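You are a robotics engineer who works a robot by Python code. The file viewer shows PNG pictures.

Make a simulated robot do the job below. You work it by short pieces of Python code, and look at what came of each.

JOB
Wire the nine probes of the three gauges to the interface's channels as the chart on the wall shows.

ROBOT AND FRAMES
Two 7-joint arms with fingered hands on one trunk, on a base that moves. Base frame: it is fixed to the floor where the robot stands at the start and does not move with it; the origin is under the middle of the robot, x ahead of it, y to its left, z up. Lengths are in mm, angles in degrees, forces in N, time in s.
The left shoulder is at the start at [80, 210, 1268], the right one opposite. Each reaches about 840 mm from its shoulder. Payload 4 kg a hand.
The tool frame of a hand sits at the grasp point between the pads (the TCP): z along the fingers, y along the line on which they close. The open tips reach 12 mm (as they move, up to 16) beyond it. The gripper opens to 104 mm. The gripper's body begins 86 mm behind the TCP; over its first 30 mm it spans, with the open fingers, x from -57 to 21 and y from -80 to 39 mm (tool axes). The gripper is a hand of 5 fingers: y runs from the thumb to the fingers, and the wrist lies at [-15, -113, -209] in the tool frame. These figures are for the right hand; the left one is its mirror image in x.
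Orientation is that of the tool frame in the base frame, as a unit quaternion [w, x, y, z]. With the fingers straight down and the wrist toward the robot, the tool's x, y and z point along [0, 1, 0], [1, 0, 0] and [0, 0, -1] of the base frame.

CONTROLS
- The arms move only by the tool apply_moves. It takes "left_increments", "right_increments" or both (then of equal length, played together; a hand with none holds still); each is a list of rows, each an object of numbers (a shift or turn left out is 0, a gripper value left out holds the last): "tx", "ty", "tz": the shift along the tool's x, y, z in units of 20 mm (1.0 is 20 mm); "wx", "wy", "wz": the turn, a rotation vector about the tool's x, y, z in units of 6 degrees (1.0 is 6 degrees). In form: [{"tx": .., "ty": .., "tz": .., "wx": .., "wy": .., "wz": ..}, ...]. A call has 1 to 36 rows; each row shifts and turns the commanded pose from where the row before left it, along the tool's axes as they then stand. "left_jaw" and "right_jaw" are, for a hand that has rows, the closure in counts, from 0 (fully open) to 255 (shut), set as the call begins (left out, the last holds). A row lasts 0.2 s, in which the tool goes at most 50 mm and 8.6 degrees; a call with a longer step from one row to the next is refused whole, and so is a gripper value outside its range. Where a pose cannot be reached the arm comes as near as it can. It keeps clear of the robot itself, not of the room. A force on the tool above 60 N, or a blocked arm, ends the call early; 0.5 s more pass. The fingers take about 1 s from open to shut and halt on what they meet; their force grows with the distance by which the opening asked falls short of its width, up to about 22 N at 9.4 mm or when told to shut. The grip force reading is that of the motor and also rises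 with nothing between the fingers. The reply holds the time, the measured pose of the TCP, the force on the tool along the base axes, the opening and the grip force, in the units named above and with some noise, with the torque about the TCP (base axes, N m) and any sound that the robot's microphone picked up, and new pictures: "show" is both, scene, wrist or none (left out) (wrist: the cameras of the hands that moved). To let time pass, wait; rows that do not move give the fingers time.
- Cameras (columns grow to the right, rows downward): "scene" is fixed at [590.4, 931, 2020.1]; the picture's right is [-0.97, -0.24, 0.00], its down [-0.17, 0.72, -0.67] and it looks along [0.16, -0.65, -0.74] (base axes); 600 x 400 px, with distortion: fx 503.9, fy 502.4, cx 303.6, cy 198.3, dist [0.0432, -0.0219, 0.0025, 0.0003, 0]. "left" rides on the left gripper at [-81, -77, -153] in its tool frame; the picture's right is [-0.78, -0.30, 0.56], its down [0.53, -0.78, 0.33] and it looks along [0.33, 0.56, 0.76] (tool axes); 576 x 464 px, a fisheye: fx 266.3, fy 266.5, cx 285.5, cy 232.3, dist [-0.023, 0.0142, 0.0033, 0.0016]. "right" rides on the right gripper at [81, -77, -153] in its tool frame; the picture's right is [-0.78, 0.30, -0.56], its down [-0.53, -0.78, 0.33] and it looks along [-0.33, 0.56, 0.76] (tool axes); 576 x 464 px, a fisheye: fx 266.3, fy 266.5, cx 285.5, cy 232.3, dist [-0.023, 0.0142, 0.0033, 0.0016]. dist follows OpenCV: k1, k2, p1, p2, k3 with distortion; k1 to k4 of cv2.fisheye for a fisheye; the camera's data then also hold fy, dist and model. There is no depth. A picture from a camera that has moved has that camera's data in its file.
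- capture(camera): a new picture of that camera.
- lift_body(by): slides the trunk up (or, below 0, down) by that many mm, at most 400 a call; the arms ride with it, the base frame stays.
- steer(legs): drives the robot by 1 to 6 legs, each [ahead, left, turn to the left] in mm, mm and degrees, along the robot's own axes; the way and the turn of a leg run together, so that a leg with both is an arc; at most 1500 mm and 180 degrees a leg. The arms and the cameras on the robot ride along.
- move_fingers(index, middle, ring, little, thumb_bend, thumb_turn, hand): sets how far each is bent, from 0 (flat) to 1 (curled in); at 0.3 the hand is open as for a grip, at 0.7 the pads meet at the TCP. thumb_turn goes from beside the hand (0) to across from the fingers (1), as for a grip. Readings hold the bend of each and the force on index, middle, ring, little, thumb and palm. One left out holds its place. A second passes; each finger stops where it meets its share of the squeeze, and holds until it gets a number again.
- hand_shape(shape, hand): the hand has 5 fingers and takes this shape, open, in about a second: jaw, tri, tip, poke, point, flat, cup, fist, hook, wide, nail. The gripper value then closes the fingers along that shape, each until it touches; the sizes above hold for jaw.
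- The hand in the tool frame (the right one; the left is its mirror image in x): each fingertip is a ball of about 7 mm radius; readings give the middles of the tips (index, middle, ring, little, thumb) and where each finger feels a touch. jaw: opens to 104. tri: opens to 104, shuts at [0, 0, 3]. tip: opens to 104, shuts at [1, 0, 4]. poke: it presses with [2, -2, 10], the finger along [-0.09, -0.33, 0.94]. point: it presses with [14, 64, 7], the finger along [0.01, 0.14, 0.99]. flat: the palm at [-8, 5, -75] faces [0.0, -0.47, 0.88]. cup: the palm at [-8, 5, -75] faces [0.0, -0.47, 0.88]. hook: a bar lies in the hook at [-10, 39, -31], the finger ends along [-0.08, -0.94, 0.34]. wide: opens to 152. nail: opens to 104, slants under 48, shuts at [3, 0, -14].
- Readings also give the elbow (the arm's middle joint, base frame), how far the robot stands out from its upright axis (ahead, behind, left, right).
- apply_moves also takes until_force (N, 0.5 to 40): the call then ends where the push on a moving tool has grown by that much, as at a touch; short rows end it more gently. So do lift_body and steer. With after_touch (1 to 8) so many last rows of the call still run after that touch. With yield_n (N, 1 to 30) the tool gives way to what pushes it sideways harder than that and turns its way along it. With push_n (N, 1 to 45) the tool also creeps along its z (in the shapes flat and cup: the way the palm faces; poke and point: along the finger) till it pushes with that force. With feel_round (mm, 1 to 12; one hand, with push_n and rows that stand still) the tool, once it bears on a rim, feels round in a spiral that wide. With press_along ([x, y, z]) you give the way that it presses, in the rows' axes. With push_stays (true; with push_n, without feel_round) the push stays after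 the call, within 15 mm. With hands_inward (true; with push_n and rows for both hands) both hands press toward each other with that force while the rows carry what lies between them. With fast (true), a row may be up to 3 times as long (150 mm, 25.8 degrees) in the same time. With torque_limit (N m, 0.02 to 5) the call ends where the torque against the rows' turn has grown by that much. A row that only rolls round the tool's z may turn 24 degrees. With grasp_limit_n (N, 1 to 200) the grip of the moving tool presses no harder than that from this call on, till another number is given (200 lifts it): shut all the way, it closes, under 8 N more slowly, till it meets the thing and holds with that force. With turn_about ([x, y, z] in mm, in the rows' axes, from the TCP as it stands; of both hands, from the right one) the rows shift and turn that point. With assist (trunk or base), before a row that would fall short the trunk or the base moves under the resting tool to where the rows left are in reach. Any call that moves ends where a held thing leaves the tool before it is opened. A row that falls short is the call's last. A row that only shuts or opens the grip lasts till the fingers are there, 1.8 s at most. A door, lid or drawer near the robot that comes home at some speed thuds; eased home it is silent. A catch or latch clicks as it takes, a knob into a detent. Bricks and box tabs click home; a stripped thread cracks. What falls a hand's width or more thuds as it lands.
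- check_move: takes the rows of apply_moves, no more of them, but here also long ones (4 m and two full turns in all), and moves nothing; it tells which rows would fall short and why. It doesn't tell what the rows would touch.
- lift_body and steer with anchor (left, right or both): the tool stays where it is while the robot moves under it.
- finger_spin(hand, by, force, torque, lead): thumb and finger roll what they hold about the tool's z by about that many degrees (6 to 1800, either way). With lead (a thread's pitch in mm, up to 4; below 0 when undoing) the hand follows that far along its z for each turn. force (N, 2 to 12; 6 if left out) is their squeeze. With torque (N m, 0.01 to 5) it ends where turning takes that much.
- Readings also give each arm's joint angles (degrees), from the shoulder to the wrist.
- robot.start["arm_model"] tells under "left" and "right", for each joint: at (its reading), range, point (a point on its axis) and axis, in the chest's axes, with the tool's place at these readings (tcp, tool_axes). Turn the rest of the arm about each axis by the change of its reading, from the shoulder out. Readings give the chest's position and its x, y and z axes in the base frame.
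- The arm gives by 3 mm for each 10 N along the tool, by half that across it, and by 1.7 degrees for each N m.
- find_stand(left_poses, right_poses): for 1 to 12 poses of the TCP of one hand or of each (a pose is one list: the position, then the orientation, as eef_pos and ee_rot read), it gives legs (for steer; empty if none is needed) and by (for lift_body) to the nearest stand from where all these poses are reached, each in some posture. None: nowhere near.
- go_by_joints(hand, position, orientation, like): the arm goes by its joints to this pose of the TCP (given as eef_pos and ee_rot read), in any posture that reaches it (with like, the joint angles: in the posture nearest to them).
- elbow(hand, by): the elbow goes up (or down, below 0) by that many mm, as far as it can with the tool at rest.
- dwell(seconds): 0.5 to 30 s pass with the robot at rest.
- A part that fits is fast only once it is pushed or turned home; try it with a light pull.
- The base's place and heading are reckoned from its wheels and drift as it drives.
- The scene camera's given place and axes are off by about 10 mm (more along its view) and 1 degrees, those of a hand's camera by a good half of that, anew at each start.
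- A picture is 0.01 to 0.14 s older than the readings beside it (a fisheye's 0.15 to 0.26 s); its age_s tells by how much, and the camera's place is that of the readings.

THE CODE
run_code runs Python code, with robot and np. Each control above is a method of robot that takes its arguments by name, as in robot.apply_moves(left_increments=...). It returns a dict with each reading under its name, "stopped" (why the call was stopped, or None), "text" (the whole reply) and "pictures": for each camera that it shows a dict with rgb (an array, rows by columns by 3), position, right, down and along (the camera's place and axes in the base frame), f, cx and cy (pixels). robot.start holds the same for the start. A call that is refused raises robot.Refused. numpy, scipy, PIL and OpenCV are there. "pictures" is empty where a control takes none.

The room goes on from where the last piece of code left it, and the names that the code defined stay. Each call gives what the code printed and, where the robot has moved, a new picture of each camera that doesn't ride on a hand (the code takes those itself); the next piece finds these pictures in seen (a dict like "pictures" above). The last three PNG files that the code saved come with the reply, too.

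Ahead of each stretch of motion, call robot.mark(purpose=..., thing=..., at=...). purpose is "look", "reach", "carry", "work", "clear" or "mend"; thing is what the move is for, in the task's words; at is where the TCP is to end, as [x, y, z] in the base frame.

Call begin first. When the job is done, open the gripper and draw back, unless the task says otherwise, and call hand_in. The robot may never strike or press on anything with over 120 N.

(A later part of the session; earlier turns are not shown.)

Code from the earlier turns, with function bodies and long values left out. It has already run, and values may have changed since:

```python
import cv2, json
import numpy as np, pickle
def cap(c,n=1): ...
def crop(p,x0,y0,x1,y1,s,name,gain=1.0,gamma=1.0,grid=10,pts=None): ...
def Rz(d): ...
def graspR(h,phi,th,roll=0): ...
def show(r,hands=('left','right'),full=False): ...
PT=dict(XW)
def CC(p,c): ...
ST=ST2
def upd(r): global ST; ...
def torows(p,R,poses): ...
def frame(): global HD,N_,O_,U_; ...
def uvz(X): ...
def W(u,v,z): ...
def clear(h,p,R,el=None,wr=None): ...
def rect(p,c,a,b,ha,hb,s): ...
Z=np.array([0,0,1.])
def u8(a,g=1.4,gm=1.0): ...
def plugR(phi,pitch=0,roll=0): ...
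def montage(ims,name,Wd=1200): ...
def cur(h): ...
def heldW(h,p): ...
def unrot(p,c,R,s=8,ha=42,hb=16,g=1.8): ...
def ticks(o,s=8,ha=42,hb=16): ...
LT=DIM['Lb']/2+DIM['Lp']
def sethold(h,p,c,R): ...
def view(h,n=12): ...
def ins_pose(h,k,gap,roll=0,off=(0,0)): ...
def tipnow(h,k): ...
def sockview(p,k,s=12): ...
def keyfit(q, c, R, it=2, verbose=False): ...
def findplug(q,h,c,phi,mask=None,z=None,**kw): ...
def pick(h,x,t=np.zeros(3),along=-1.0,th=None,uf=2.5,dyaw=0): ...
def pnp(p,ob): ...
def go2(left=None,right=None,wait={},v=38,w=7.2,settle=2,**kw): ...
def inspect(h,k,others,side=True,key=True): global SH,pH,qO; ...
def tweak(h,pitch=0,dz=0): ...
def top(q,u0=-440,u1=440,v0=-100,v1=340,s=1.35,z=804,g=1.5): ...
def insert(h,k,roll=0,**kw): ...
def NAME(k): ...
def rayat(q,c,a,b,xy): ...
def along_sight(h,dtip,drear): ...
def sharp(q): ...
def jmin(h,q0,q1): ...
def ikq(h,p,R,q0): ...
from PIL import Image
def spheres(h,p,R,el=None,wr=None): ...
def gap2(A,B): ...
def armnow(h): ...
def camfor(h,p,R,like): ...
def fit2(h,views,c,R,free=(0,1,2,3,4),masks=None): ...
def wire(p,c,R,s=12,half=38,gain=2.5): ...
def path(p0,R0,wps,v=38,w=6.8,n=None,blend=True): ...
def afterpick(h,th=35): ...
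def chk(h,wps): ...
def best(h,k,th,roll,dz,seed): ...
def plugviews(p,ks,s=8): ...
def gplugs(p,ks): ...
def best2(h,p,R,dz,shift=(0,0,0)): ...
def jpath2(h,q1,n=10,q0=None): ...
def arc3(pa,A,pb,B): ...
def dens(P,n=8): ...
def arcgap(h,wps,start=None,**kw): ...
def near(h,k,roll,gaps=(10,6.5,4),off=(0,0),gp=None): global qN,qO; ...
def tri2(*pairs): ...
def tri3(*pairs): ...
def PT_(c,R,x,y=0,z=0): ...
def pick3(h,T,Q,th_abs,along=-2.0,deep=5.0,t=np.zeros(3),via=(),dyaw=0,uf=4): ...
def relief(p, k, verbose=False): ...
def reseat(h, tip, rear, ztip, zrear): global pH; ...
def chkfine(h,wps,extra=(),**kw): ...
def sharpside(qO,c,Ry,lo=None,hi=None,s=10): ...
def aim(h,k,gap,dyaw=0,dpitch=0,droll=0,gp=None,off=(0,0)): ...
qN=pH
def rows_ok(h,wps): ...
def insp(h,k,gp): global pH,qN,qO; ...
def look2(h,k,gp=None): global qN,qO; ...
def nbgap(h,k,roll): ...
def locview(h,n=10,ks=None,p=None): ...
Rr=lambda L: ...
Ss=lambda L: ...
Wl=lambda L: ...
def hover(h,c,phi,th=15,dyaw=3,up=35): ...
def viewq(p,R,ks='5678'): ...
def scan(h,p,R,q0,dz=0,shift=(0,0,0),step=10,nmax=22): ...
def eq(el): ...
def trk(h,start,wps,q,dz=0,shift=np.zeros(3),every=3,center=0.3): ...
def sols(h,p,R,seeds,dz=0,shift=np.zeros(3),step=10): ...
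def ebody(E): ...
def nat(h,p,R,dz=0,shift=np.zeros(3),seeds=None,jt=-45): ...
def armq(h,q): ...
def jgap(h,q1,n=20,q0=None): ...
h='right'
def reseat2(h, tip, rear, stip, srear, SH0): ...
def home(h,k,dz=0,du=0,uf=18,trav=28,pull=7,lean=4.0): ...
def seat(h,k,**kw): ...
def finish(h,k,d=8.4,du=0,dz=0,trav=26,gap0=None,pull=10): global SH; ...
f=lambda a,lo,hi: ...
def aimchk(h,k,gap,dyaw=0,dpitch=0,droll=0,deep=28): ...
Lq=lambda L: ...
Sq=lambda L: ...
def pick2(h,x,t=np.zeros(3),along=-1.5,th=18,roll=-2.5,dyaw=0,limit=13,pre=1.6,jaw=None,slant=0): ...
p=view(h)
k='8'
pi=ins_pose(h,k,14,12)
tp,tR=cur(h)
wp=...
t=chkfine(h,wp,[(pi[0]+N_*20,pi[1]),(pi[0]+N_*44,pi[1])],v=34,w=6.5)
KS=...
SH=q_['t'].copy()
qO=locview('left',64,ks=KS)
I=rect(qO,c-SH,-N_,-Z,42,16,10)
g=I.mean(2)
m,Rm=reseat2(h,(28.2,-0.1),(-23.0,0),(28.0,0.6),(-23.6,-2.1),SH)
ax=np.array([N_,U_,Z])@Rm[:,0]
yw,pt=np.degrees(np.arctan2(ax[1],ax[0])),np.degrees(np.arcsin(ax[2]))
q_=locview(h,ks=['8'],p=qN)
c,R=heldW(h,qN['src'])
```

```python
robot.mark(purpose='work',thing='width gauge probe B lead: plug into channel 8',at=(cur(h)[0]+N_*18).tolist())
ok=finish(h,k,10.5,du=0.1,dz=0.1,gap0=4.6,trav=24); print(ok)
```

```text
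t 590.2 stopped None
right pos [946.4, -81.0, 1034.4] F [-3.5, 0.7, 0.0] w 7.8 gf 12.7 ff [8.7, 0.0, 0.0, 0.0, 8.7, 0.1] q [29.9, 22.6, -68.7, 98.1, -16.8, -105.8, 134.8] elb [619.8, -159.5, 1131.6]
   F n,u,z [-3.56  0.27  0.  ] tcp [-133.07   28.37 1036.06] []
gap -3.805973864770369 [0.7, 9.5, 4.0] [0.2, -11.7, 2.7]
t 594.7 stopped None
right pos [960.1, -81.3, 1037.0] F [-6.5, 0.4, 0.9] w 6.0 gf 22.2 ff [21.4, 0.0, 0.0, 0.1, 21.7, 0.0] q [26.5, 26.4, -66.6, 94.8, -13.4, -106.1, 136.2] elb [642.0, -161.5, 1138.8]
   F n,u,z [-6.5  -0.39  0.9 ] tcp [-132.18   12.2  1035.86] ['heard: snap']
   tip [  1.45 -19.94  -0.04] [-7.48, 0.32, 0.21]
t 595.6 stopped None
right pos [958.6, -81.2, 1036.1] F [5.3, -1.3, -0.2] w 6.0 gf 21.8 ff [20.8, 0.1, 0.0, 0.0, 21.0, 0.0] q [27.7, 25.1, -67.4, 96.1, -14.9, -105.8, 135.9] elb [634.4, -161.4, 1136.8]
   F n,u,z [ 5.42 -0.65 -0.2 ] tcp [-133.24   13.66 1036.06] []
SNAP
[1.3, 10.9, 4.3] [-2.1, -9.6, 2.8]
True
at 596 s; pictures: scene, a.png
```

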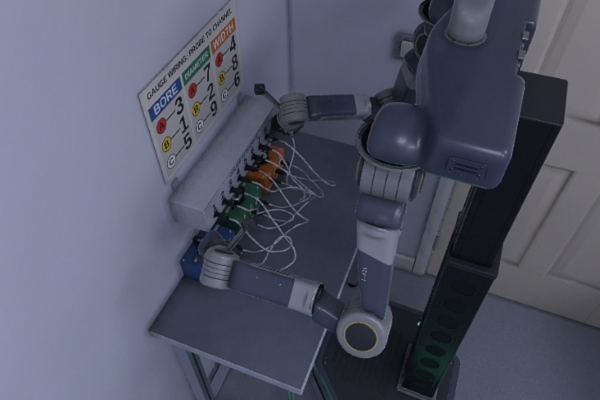

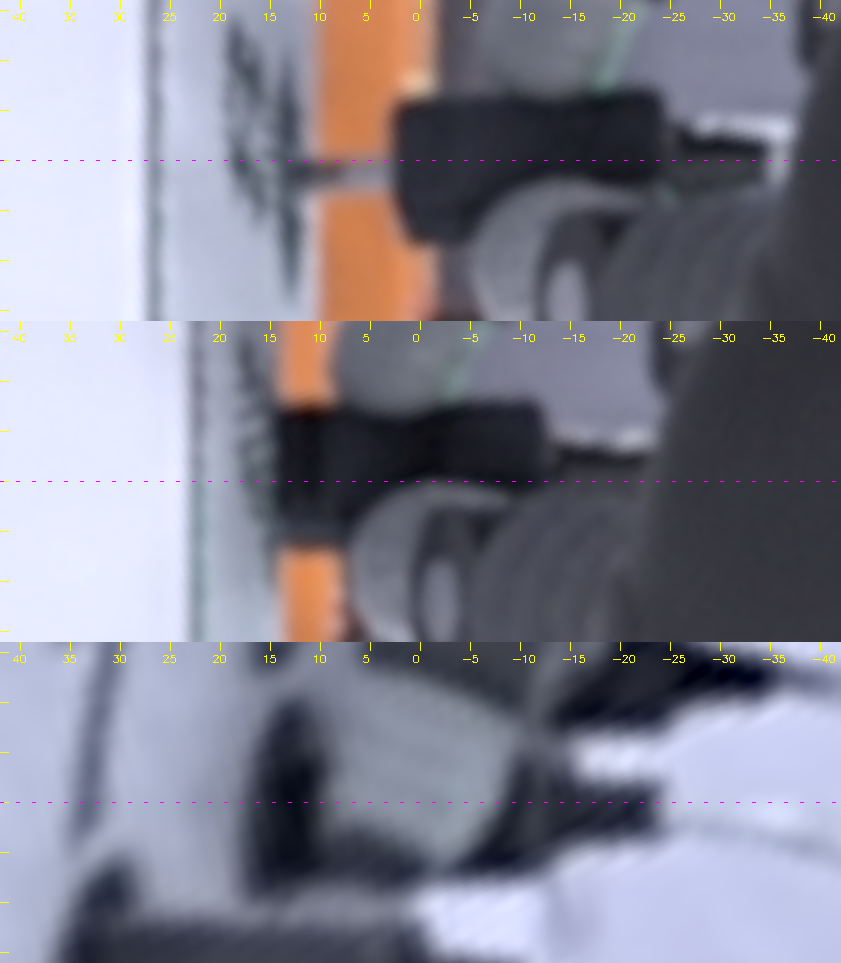

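```python
tp,tR=cur(h); lp,lR=cur('left')
wr=[(tp-N_*14-tR[:,2]*26,tR),(W(-155,125,1075),graspR(h,12,30,8))]; wl=[(W(275,130,1045),lR)]
wr2=[(W(-200,215,1075),graspR(h,62,25,-2))]; wl2=[(W(330,205,1075),graspR('left',-118,25,0))]
t=robot.check_move(right_increments=torows(tp,tR,path(tp,tR,wr+wr2)))['text'].split('\n')[0]; print(t,arcgap(h,wr+wr2),arcgap('left',wl+wl2),chk('left',wl+wl2),clear(h,*wr2[0]))
if t.startswith('every'):
    robot.mark(purpose='clear',thing='the nine plugged leads',at=wr2[0][0].tolist())
    r=go2(right=wr,left=wl,wait={'right':3,'left':4},right_jaw=204,settle=0)
    r=go2(right=wr2,left=wl2,right_jaw=40,left_jaw=40,settle=2)
    qL=view('left',24); qR=view('right',24)
    Image.fromarray(u8(qL['rgb'],1.2,0.9)).resize((1440,1160),Image.BICUBIC).save('a.png'); Image.fromarray(u8(qR['rgb'],1.4,0.9)).resize((1440,1160),Image.BICUBIC).save('b.png')
    qS=CC(cap('scene',24),'scene'); crop(qS,170,100,370,300,6,'c.png',gain=2.0,grid=0)
```

```text
every row is in reach {'L1': 190, 'L2': 268, 'M3': 21, 'M5': 149, 'M4': 214, 'M2': 40, 'M1': 109, 'R2': 69} {'L1': 134, 'L2': 50, 'M3': 283, 'M5': 189, 'M4': 103, 'M2': 274, 'M1': 183, 'R2': 277} every row is in reach (183, 'iface', 1)
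t 599.3 stopped None
left pos [891.7, 335.9, 1044.8] F [0.6, 0.4, 0.1] w 23.5 gf 0.1 ff [0.0, 0.0, 0.0, 0.1, 0.0, 0.0] q [106.5, 38.1, -96.5, 101.5, 78.4, -71.7, -19.6] elb [550.0, 519.5, 1175.2]
right pos [842.4, -89.6, 1075.9] F [0.2, 0.8, 0.3] w 21.2 gf 0.1 ff [0.1, 0.0, 0.0, 0.1, 0.0, 0.1] q [87.5, 29.7, -128.9, 128.5, -16.4, -99.9, 125.9] elb [513.7, -236.1, 1160.0]
    [] rows 9
   err left [-3.43 -2.48 -0.65] [ 0.15 -0.01 -0.01]
   err right [-3.7   1.12  0.85] [ 0.32  0.06 -0.14]
right hand would fall short: row 6, 7, 8 (row 6: joint 3 at its end (1 is at the shoulder); short by 12.0 mm and 6.0 degrees; another posture of the arm reaches the last pose; with assist the robot looks for a place from which the rows are in reach)
left fingertips at the last pose, as now bent (base frame): [[845.0, 392.0, 1072.0], [840.0, 429.0, 1116.0], [846.0, 446.0, 1115.0], [851.0, 458.0, 1117.0], [814.0, 410.0, 1074.0]]
right fingertips at the last pose, as now bent (base frame): [[768.0, -131.0, 1072.0], [733.0, -146.0, 1113.0], [722.0, -160.0, 1114.0], [715.0, -171.0, 1116.0], [735.0, -114.0, 1071.0]]
Traceback (most recent call last):
  File "code262", line 8, in <module>
    r=go2(right=wr2,left=wl2,right_jaw=40,left_jaw=40,settle=2)
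  File "code65", line 11, in go2
    if not t.startswith('every row is in reach'): print(t); raise RuntimeError('not in reach')
                                                            ^^^^^^^^^^^^^^^^^^^^^^^^^^^^^^^^^^
RuntimeError: not in reach
at 599 s; pictures: scene
```

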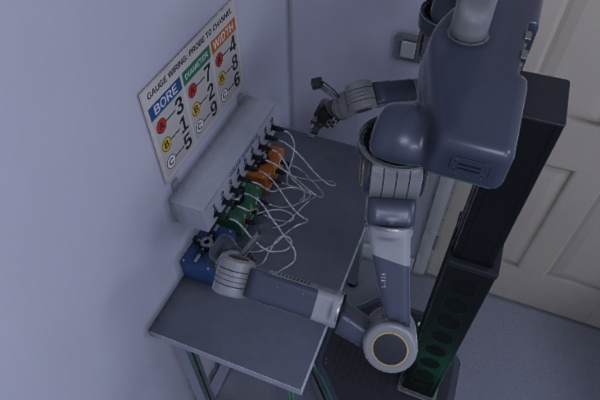

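```python
qL=view('left',24); qR=view('right',24)
crop(qL,230,30,560,380,3.6,'a.png',gain=1.2,gamma=0.9,grid=0); Image.fromarray(u8(qR['rgb'],1.4,0.9)).resize((1440,1160),Image.BICUBIC).save('b.png')
qS=CC(cap('scene',24),'scene'); crop(qS,180,110,350,290,7,'c.png',gain=2.0,grid=0);
```

```text
at 599 s; pictures: a.png, b.png, c.png
```

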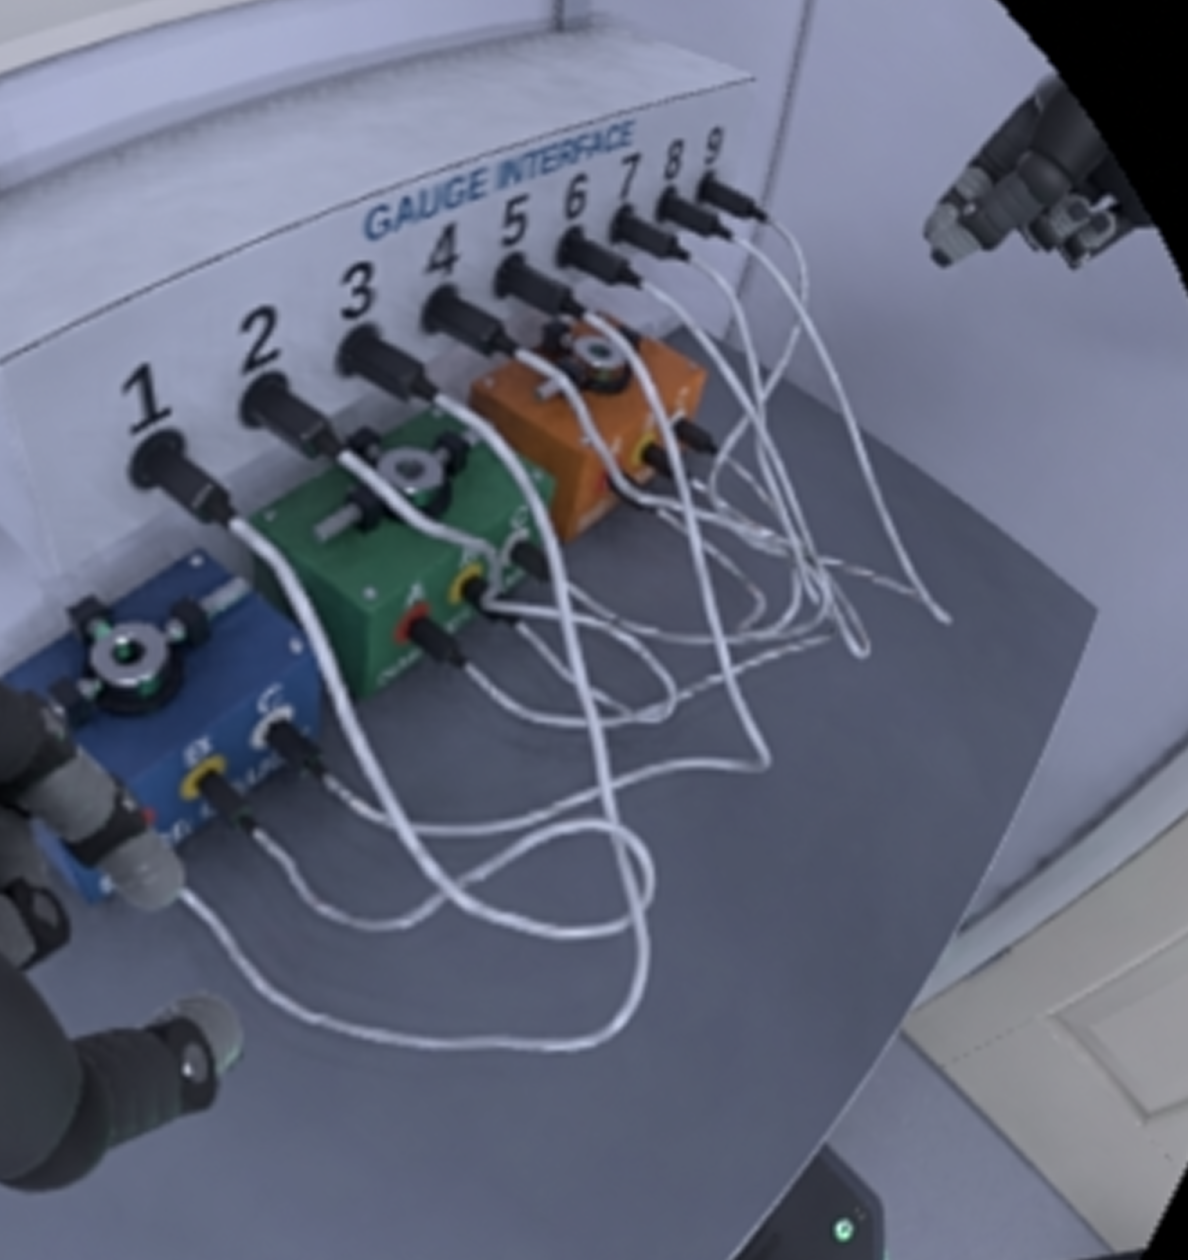

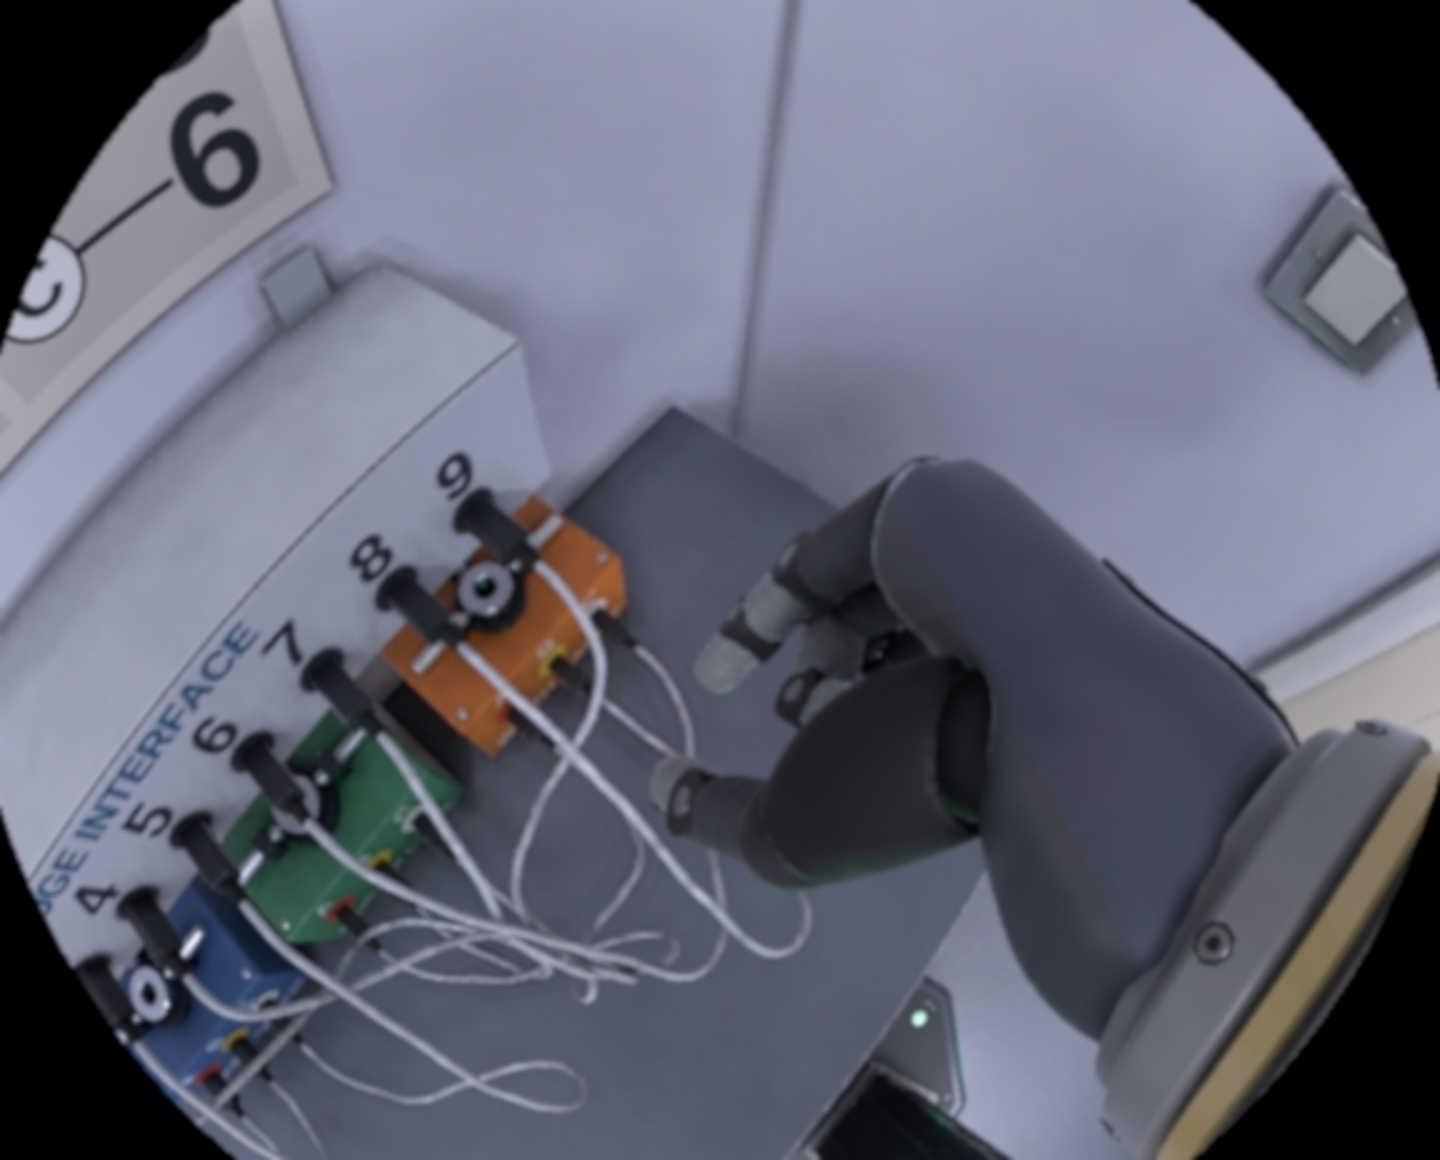

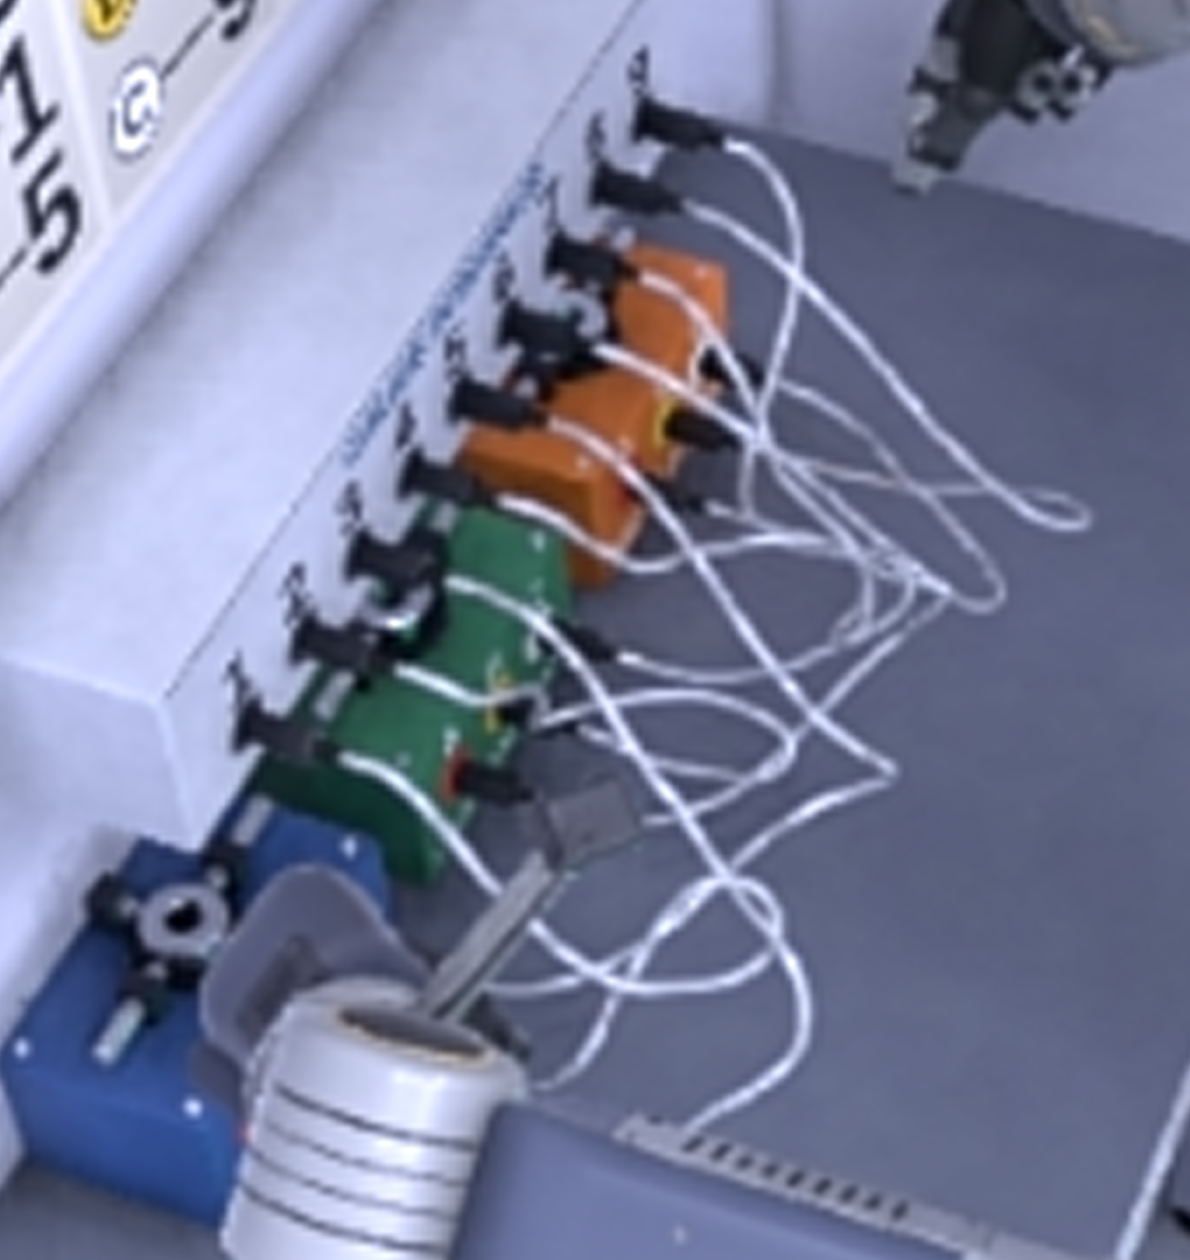

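```python
rows=[np.hstack([u8(rect(qL,PT[k_]-N_*20,-N_,-Z,28,12,5),1.6,0.8) for k_ in ks]) for ks in ('123','456','789')]
rows+=[np.hstack([u8(rect(q_,PT[k_]-N_*20,-N_,-Z if q_ is qL else U_,28,12,5),1.9,0.8) for k_ in ks]) for q_,ks in ((qR,('bA','bB','bC')),(qL,('gA','gB','gC')),(qR,('oA','oB','oC')))]
im=np.vstack(rows).copy()
for i in range(3):
    X=int(i*281+140+(38.5-20)*5); cv2.line(im,(X,0),(X,im.shape[0]),(0,255,0),1)
Image.fromarray(im).save('a.png'); crop(qR,120,320,340,440,5.5,'b.png',gain=1.5,gamma=0.9,grid=0)
tp,tR=cur('right'); lp,lR=cur('left')
for a in ([(W(-215,165,1110),tR)],[(W(-220,180,1085),tR)],[(W(-230,170,1100),graspR('right',35,28,3))]): print(chkfine('right',a),clear('right',*a[0]))
for a in ([(W(345,160,1090),lR)],[(W(340,200,1075),graspR('left',-118,25,0))]): print(chkfine('left',a))
```

```text
(4, 'every row is in reach') (151, 'iface', 0)
(4, 'every row is in reach') (165, 'iface', 0)
(6, 'every row is in reach') (149, 'iface', 0)
(4, 'every row is in reach')
(5, 'every row is in reach')
at 599 s; pictures: scene, a.png, b.png
```

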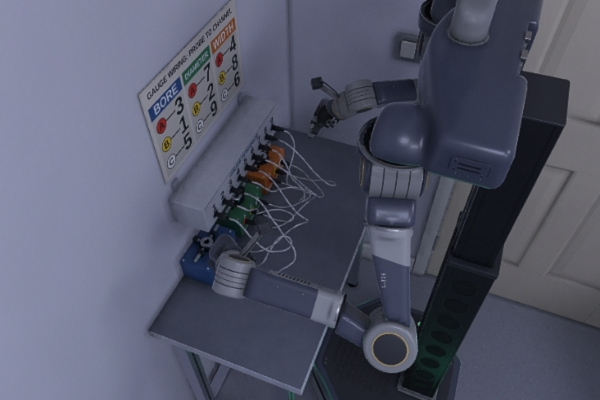

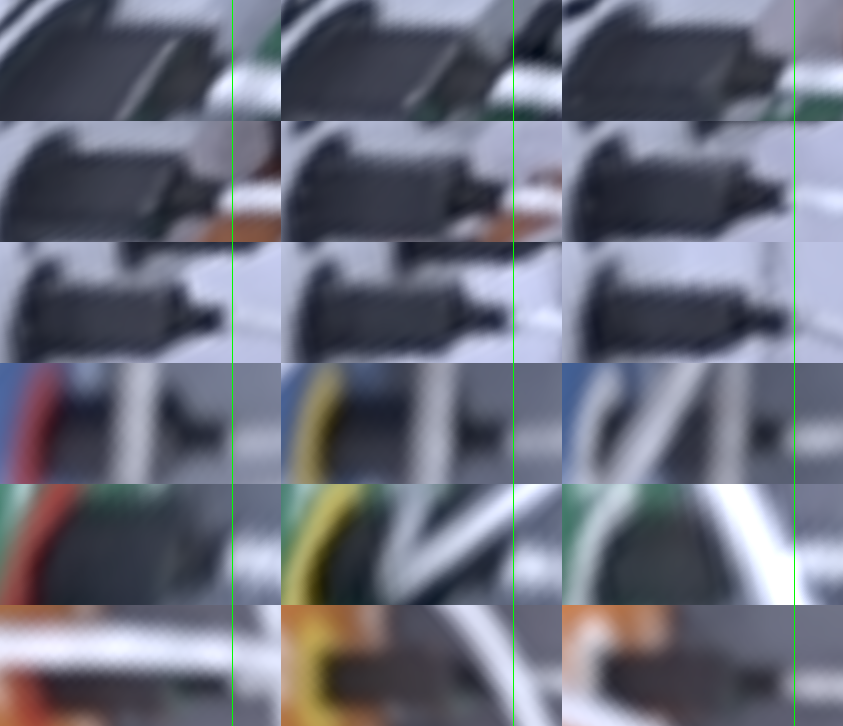

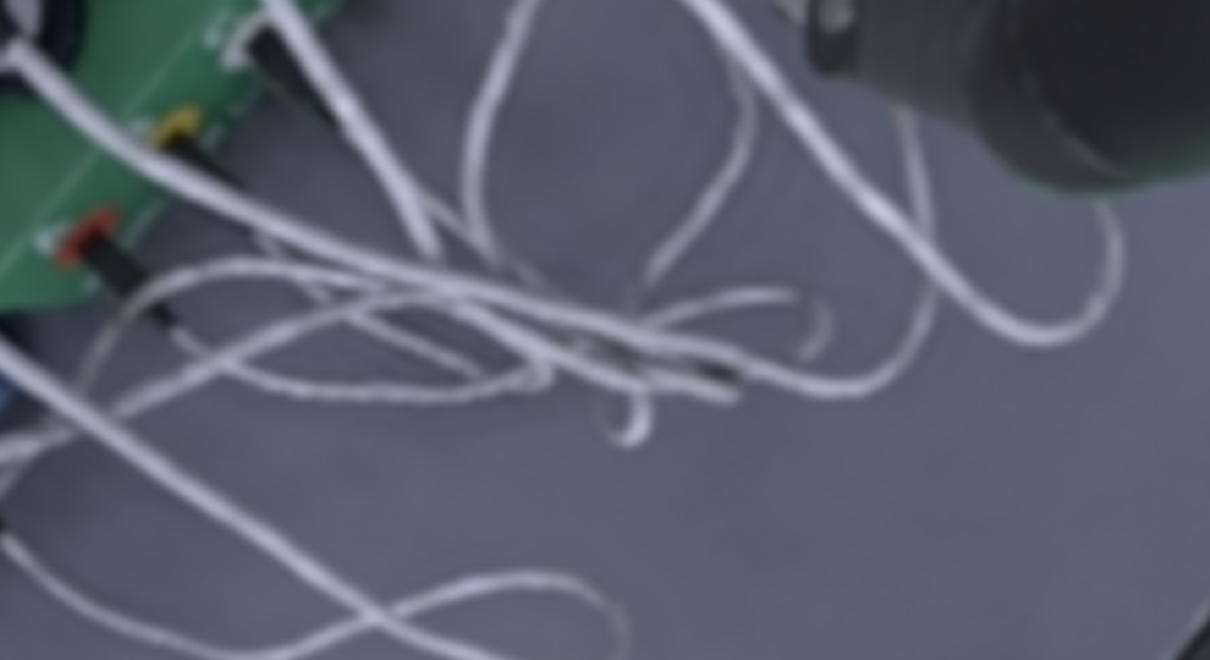

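```python
a=[(W(-230,170,1100),graspR('right',35,28,3))]; b=[(W(340,200,1075),graspR('left',-118,25,0))]
robot.mark(purpose='clear',thing='the nine plugged leads',at=a[0][0].tolist())
r=go2(right=a,left=b,right_jaw=0,left_jaw=0,settle=2)
qL=view('left',24); qR=view('right',24); qS=CC(cap('scene',24),'scene')
crop(qL,230,30,530,330,4,'a.png',gain=1.2,gamma=0.9,grid=0); crop(qR,20,110,320,440,3.8,'b.png',gain=1.5,gamma=0.9,grid=0); crop(qS,120,0,380,300,4,'c.png',gain=1.8,grid=0);
```

```text
t 601.8 stopped None
left pos [835.9, 410.9, 1075.1] F [0.1, -0.5, 0.2] w 95.1 gf 0.0 ff [0.0, 0.0, 0.0, 0.0, 0.0, 0.1] q [106.6, 87.1, -123.6, 107.5, 128.2, -37.4, -43.7] elb [534.3, 633.3, 1406.6]
right pos [792.0, -156.8, 1100.1] F [0.4, 0.1, 0.2] w 99.2 gf 0.0 ff [0.0, 0.0, 0.0, 0.0, 0.0, 0.0] q [97.5, 76.6, -137.4, 139.3, -1.5, -63.8, 130.2] elb [455.2, -358.8, 1356.7]
    [] rows 7
   err left [ 3.69  0.6  -0.09] [-0.05 -0.1  -0.19]
   err right [2.62 1.44 0.69] [-0.28  0.09 -0.2 ]
at 625 s; pictures: scene, a.png, b.png, c.png
```

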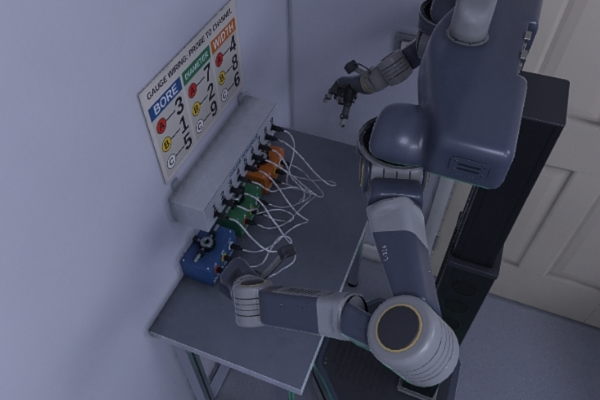

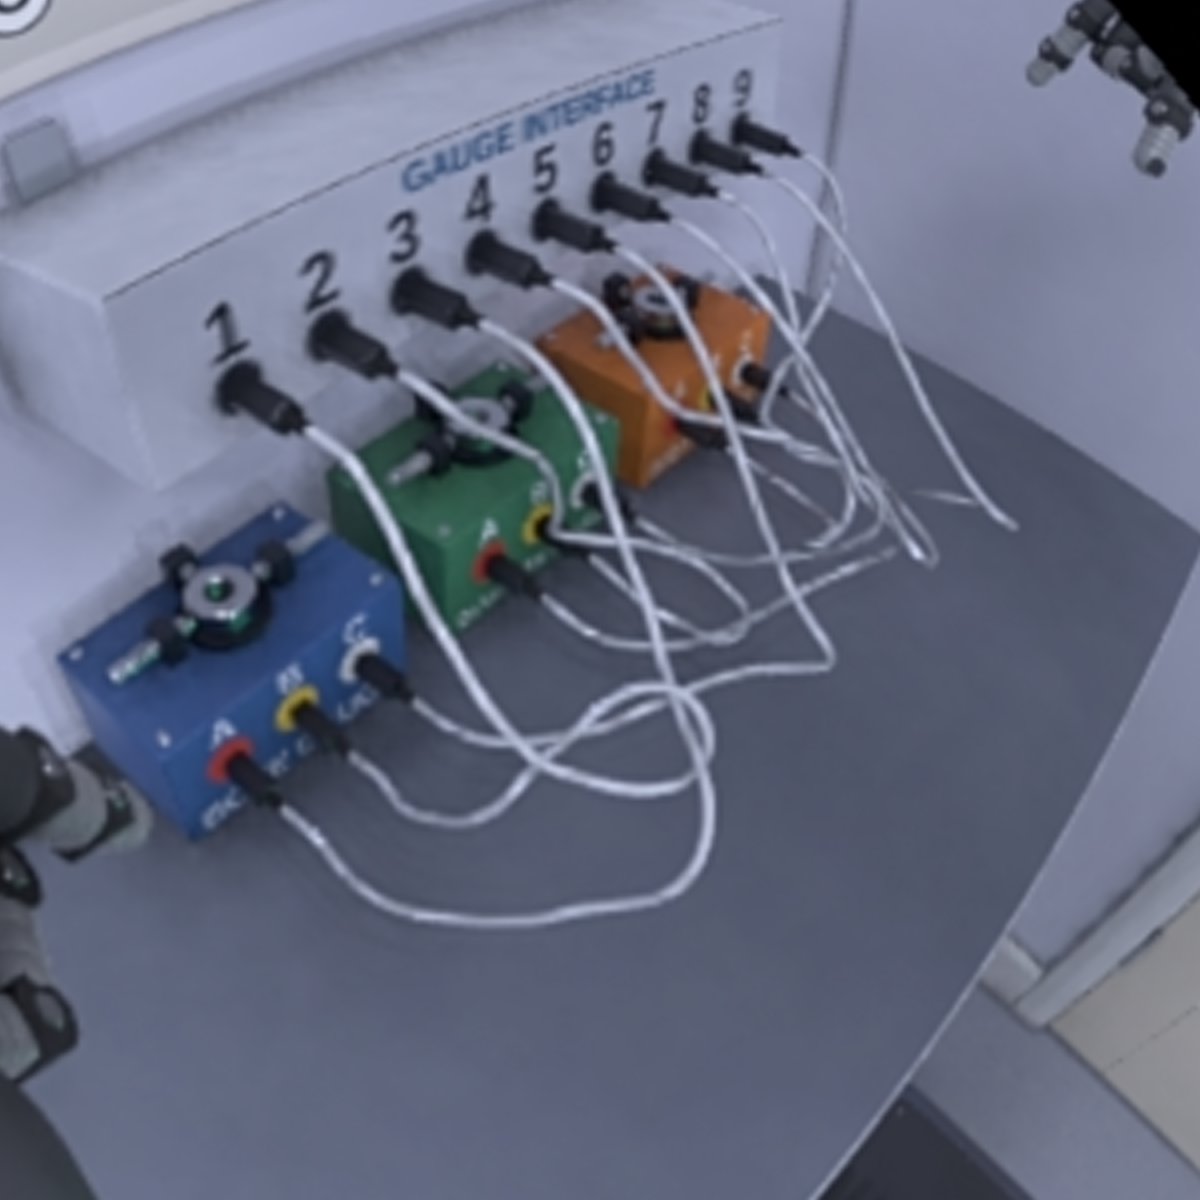

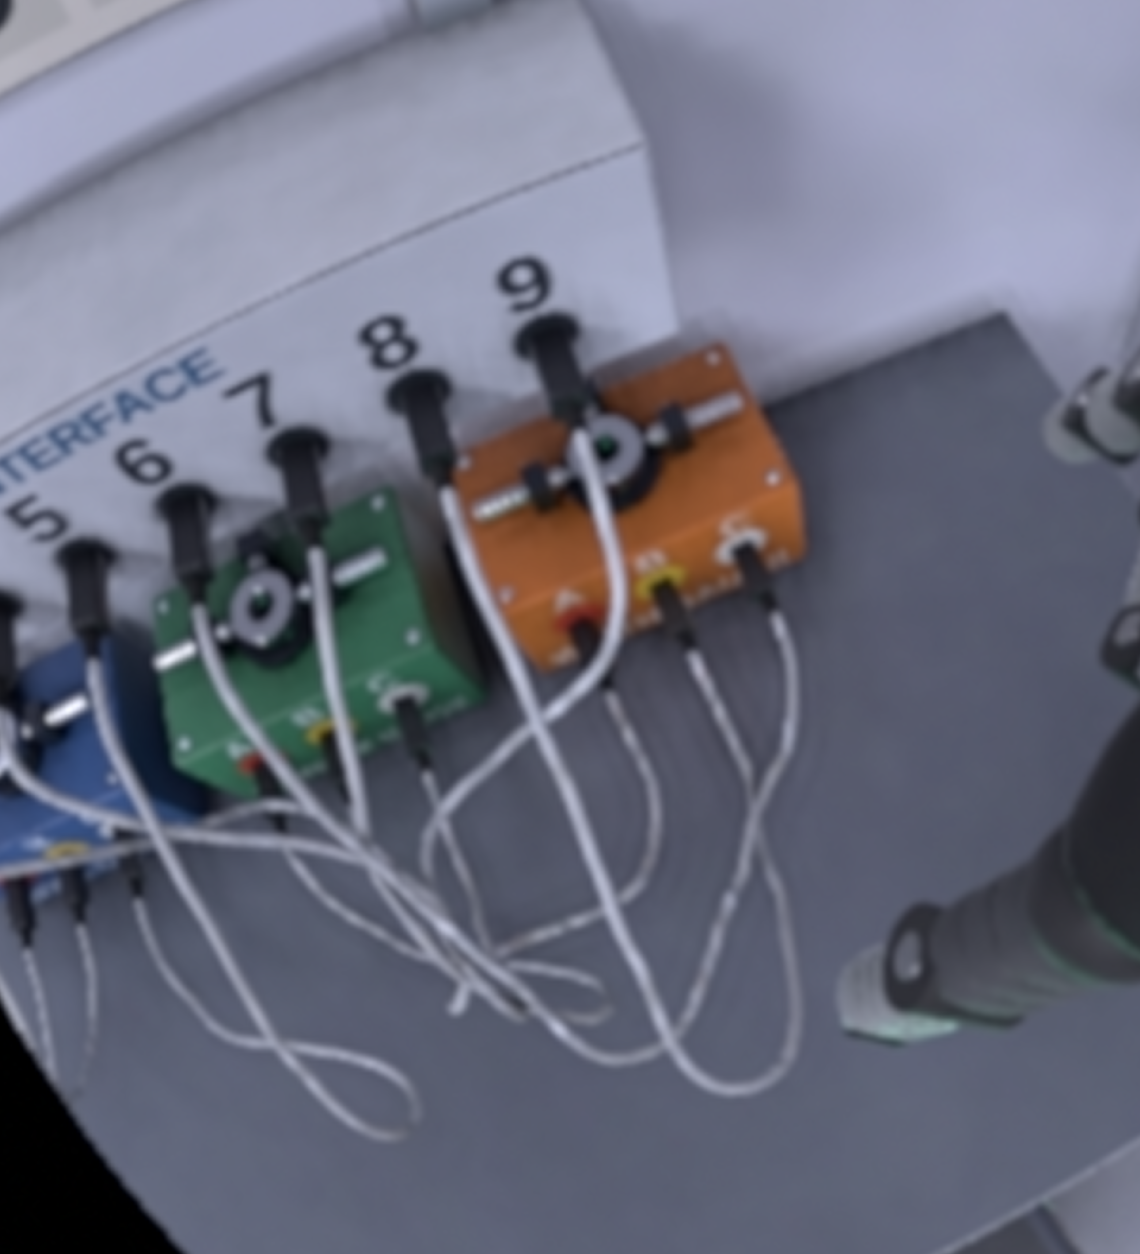

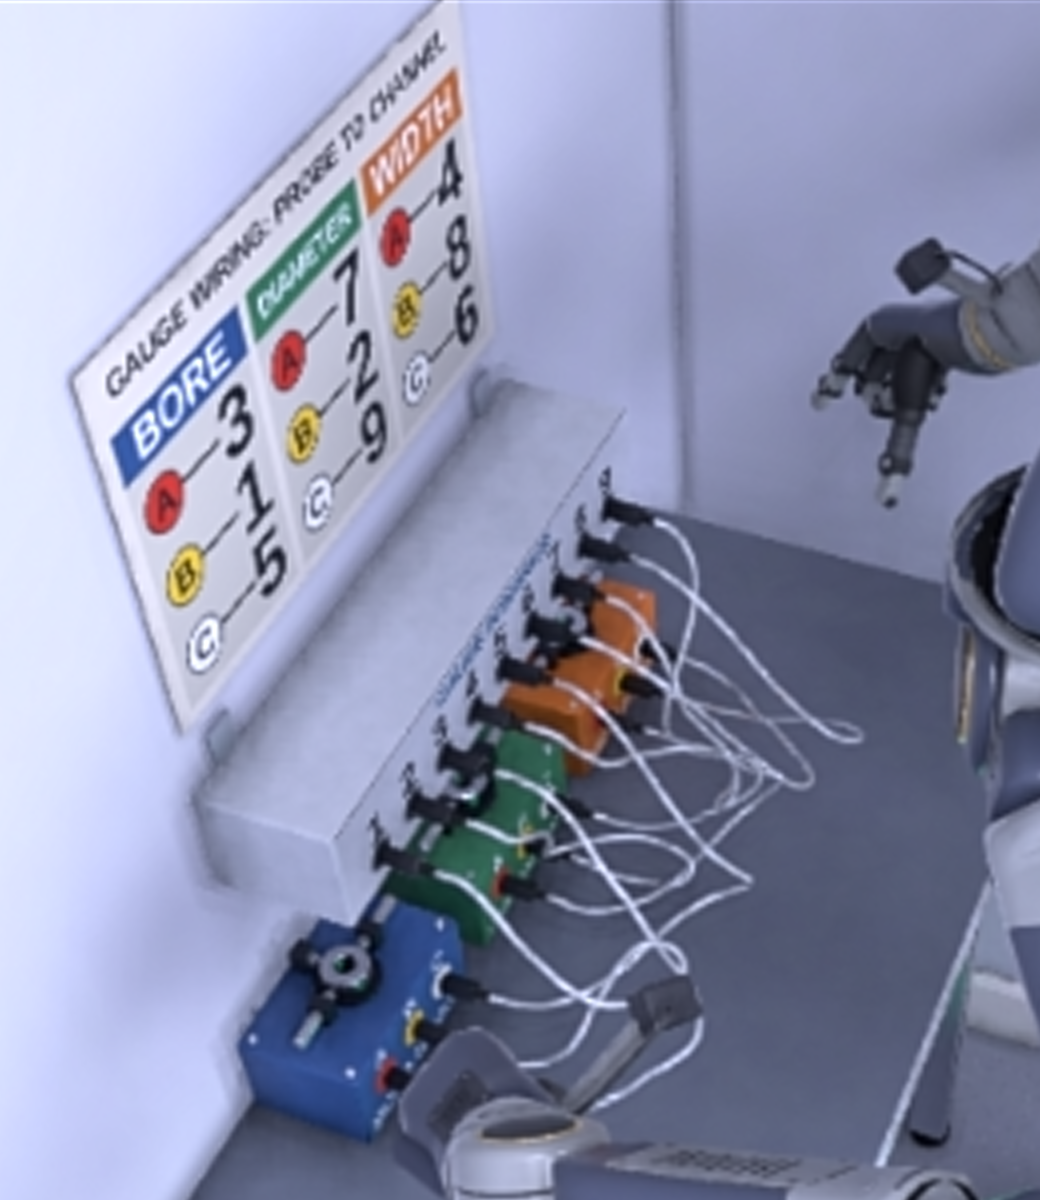

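```python
r=upd(robot.dwell(seconds=1.0)); print(r['text'])
X,rad=armq('right',ST['right_joint angles']); Q=uvz(X); i=np.argsort(Q[:,0]-rad)[:3]; print(Q[i].round(),rad[i])
print(uvz(np.array(r['right_elbow'])))
qS=CC(cap('scene',8),'scene'); crop(qS,360,0,520,120,6,'a.png',gain=2.2,grid=0)
```

```text
time: 628.0
left_eef_pos: [835.5, 410.8, 1074.8]
left_ee_rot: [0.113, 0.838, 0.501, -0.185]
left_force: [0.8, -0.3, 0.6]
left_mean force: [-0.13, -0.06, -0.29]
left_wrist_torque: [-0.03, -0.02, 0.01]
left_width: 95.1
left_grasp_force: 0.1
left_shape: tip
left_bend: [0.32, 0.93, 0.95, 0.96, 0.33, 0.97]
left_finger forces: [0.0, 0.0, 0.1, 0.0, 0.0, 0.1]
left_fingertips: [[-0.3, 54.4, 3.8], [8.3, -4.1, -48.2], [25.6, -6.9, -55.3], [36.2, -7.9, -62.0], [-0.6, -58.6, 1.6]]
left_joint angles: [106.7, 87.0, -123.6, 107.5, 128.1, -37.3, -43.7]
left_elbow: [533.6, 633.7, 1406.9]
right_eef_pos: [791.9, -156.9, 1100.1]
right_ee_rot: [-0.096, 0.928, 0.284, 0.222]
right_force: [0.6, -0.2, 1.1]
right_mean force: [0.02, -0.11, 0.25]
right_wrist_torque: [-0.01, 0.02, 0.01]
right_width: 99.2
right_grasp_force: 0.2
right_shape: tip
right_bend: [0.3, 0.93, 0.95, 0.96, 0.33, 0.97]
right_finger forces: [0.0, 0.0, 0.0, 0.0, 0.0, 0.0]
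right_fingertips: [[0.3, 58.2, 2.9], [-9.0, -4.0, -46.4], [-25.3, -7.0, -54.7], [-36.5, -8.5, -61.8], [-0.1, -60.2, 2.7]]
right_joint angles: [97.5, 76.6, -137.4, 139.3, -1.5, -63.8, 130.2]
right_elbow: [455.2, -358.8, 1356.7]
trunk travel left (down, up): [-787.0, 53.0]
robot x, y, heading: [492.5, 139.8, -7.3]
stands out: [389.0, 270.0, 554.0, 573.0]
chest position: [494.6, 141.1, 1411.5]
chest axes: [[0.9917, -0.1289, -0.0009], [0.1289, 0.9917, -0.0002], [0.0009, 0.0001, 1.0]]
[[-472.  482. 1356.]
 [-443.  476. 1361.]
 [-423.  450. 1341.]] [58. 58. 55.]
[[-469.88  481.02 1356.7 ]]
at 631 s; pictures: scene, a.png
```

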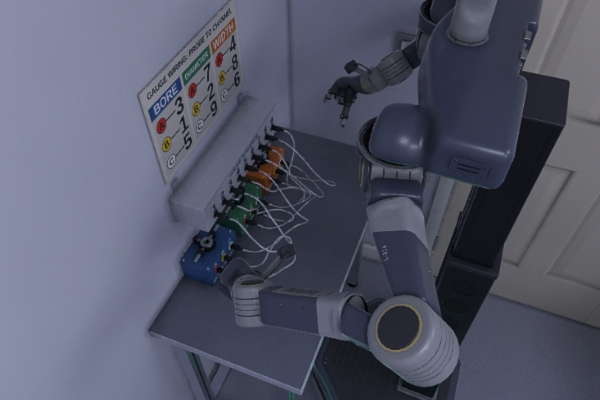

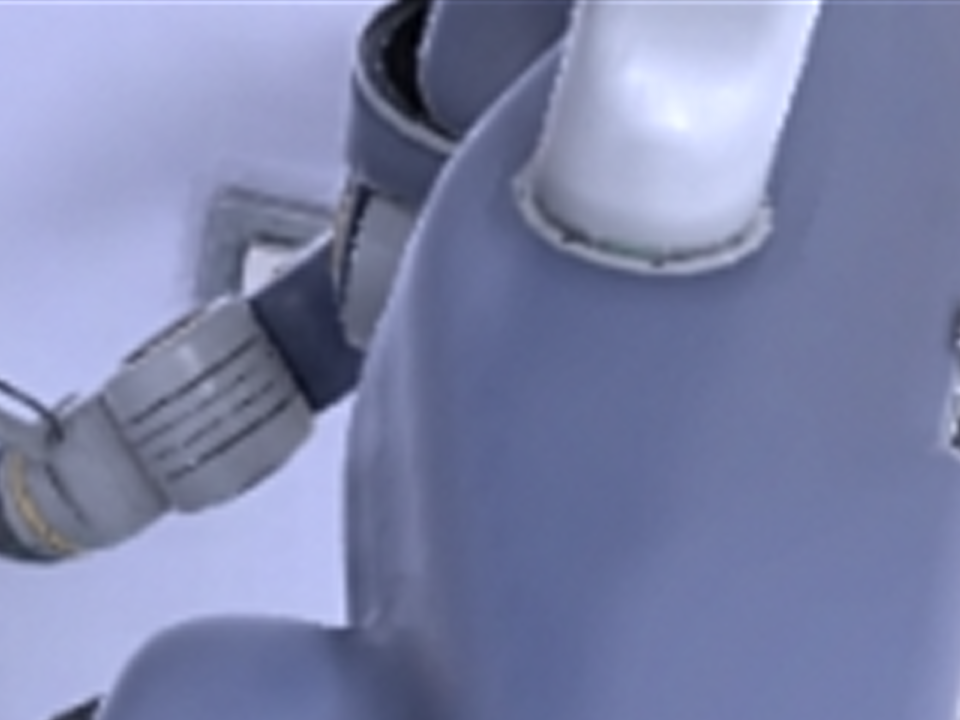

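```python
robot.mark(purpose='clear',thing='right elbow away from the side wall, hands away from the leads',at=(cur('right')[0]+U_*90-N_*60).tolist())
r=upd(robot.steer(legs=[[-60,90,0]])); show(r,['left','right']); print(r['stopped'],r['text'][r['text'].find('robot x'):])
qL=view('left',8); crop(qL,230,30,530,330,4,'a.png',gain=1.2,gamma=0.9,grid=0);
```

```text
t 634.8 stopped None
left pos [787.7, 512.9, 1075.2] F [-0.3, 0.1, 0.4] w 95.1 gf 0.0 ff [0.0, 0.1, 0.1, 0.0, 0.0, 0.0] q [106.7, 87.0, -123.6, 107.5, 128.2, -37.4, -43.8] elb [484.2, 729.3, 1408.7]
right pos [742.7, -56.0, 1100.8] F [0.5, 0.5, 0.0] w 99.2 gf 0.1 ff [0.0, 0.0, 0.0, 0.0, 0.0, 0.0] q [97.7, 76.8, -137.4, 139.4, -1.4, -63.7, 130.2] elb [408.0, -262.4, 1360.1]
None robot x, y, heading: [442.7, 242.7, -7.3]
stands out: [387.0, 270.0, 557.0, 570.0]
chest position: [443.9, 242.8, 1412.5]
chest axes: [[0.9917, -0.1289, 0.0003], [0.1289, 0.9917, -0.0023], [0.0, 0.0023, 1.0]]
at 638 s; pictures: scene, a.png
```

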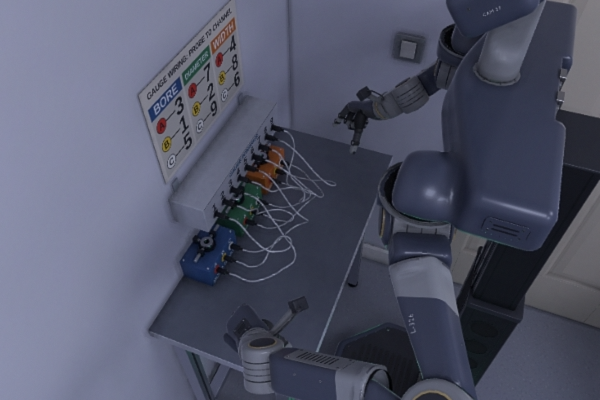

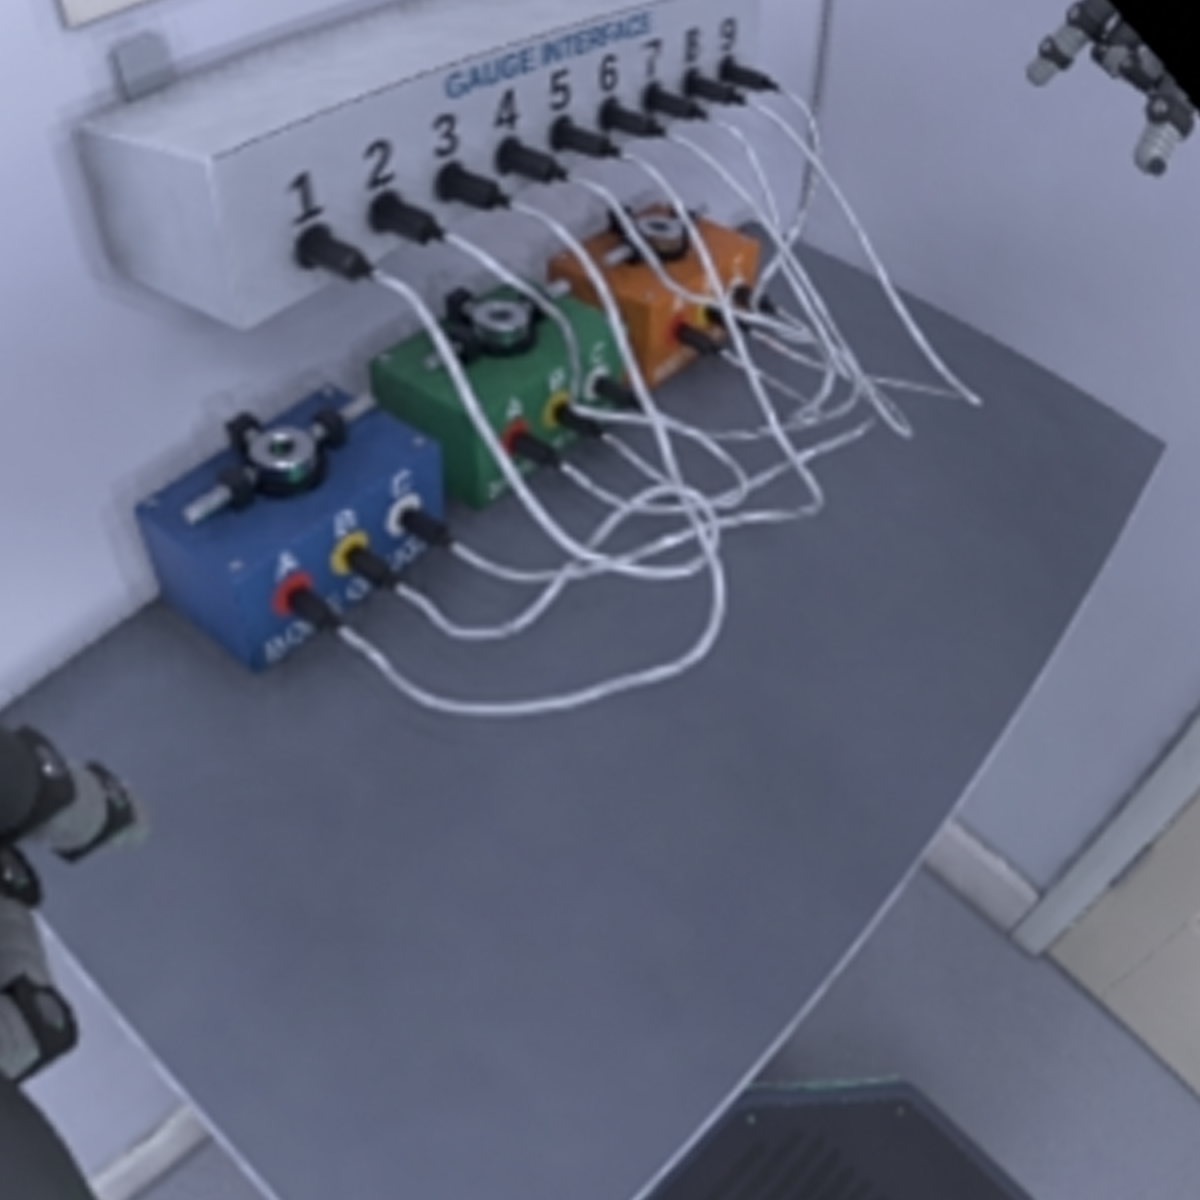

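Request:
hand_in()

```text
Handed in.
```

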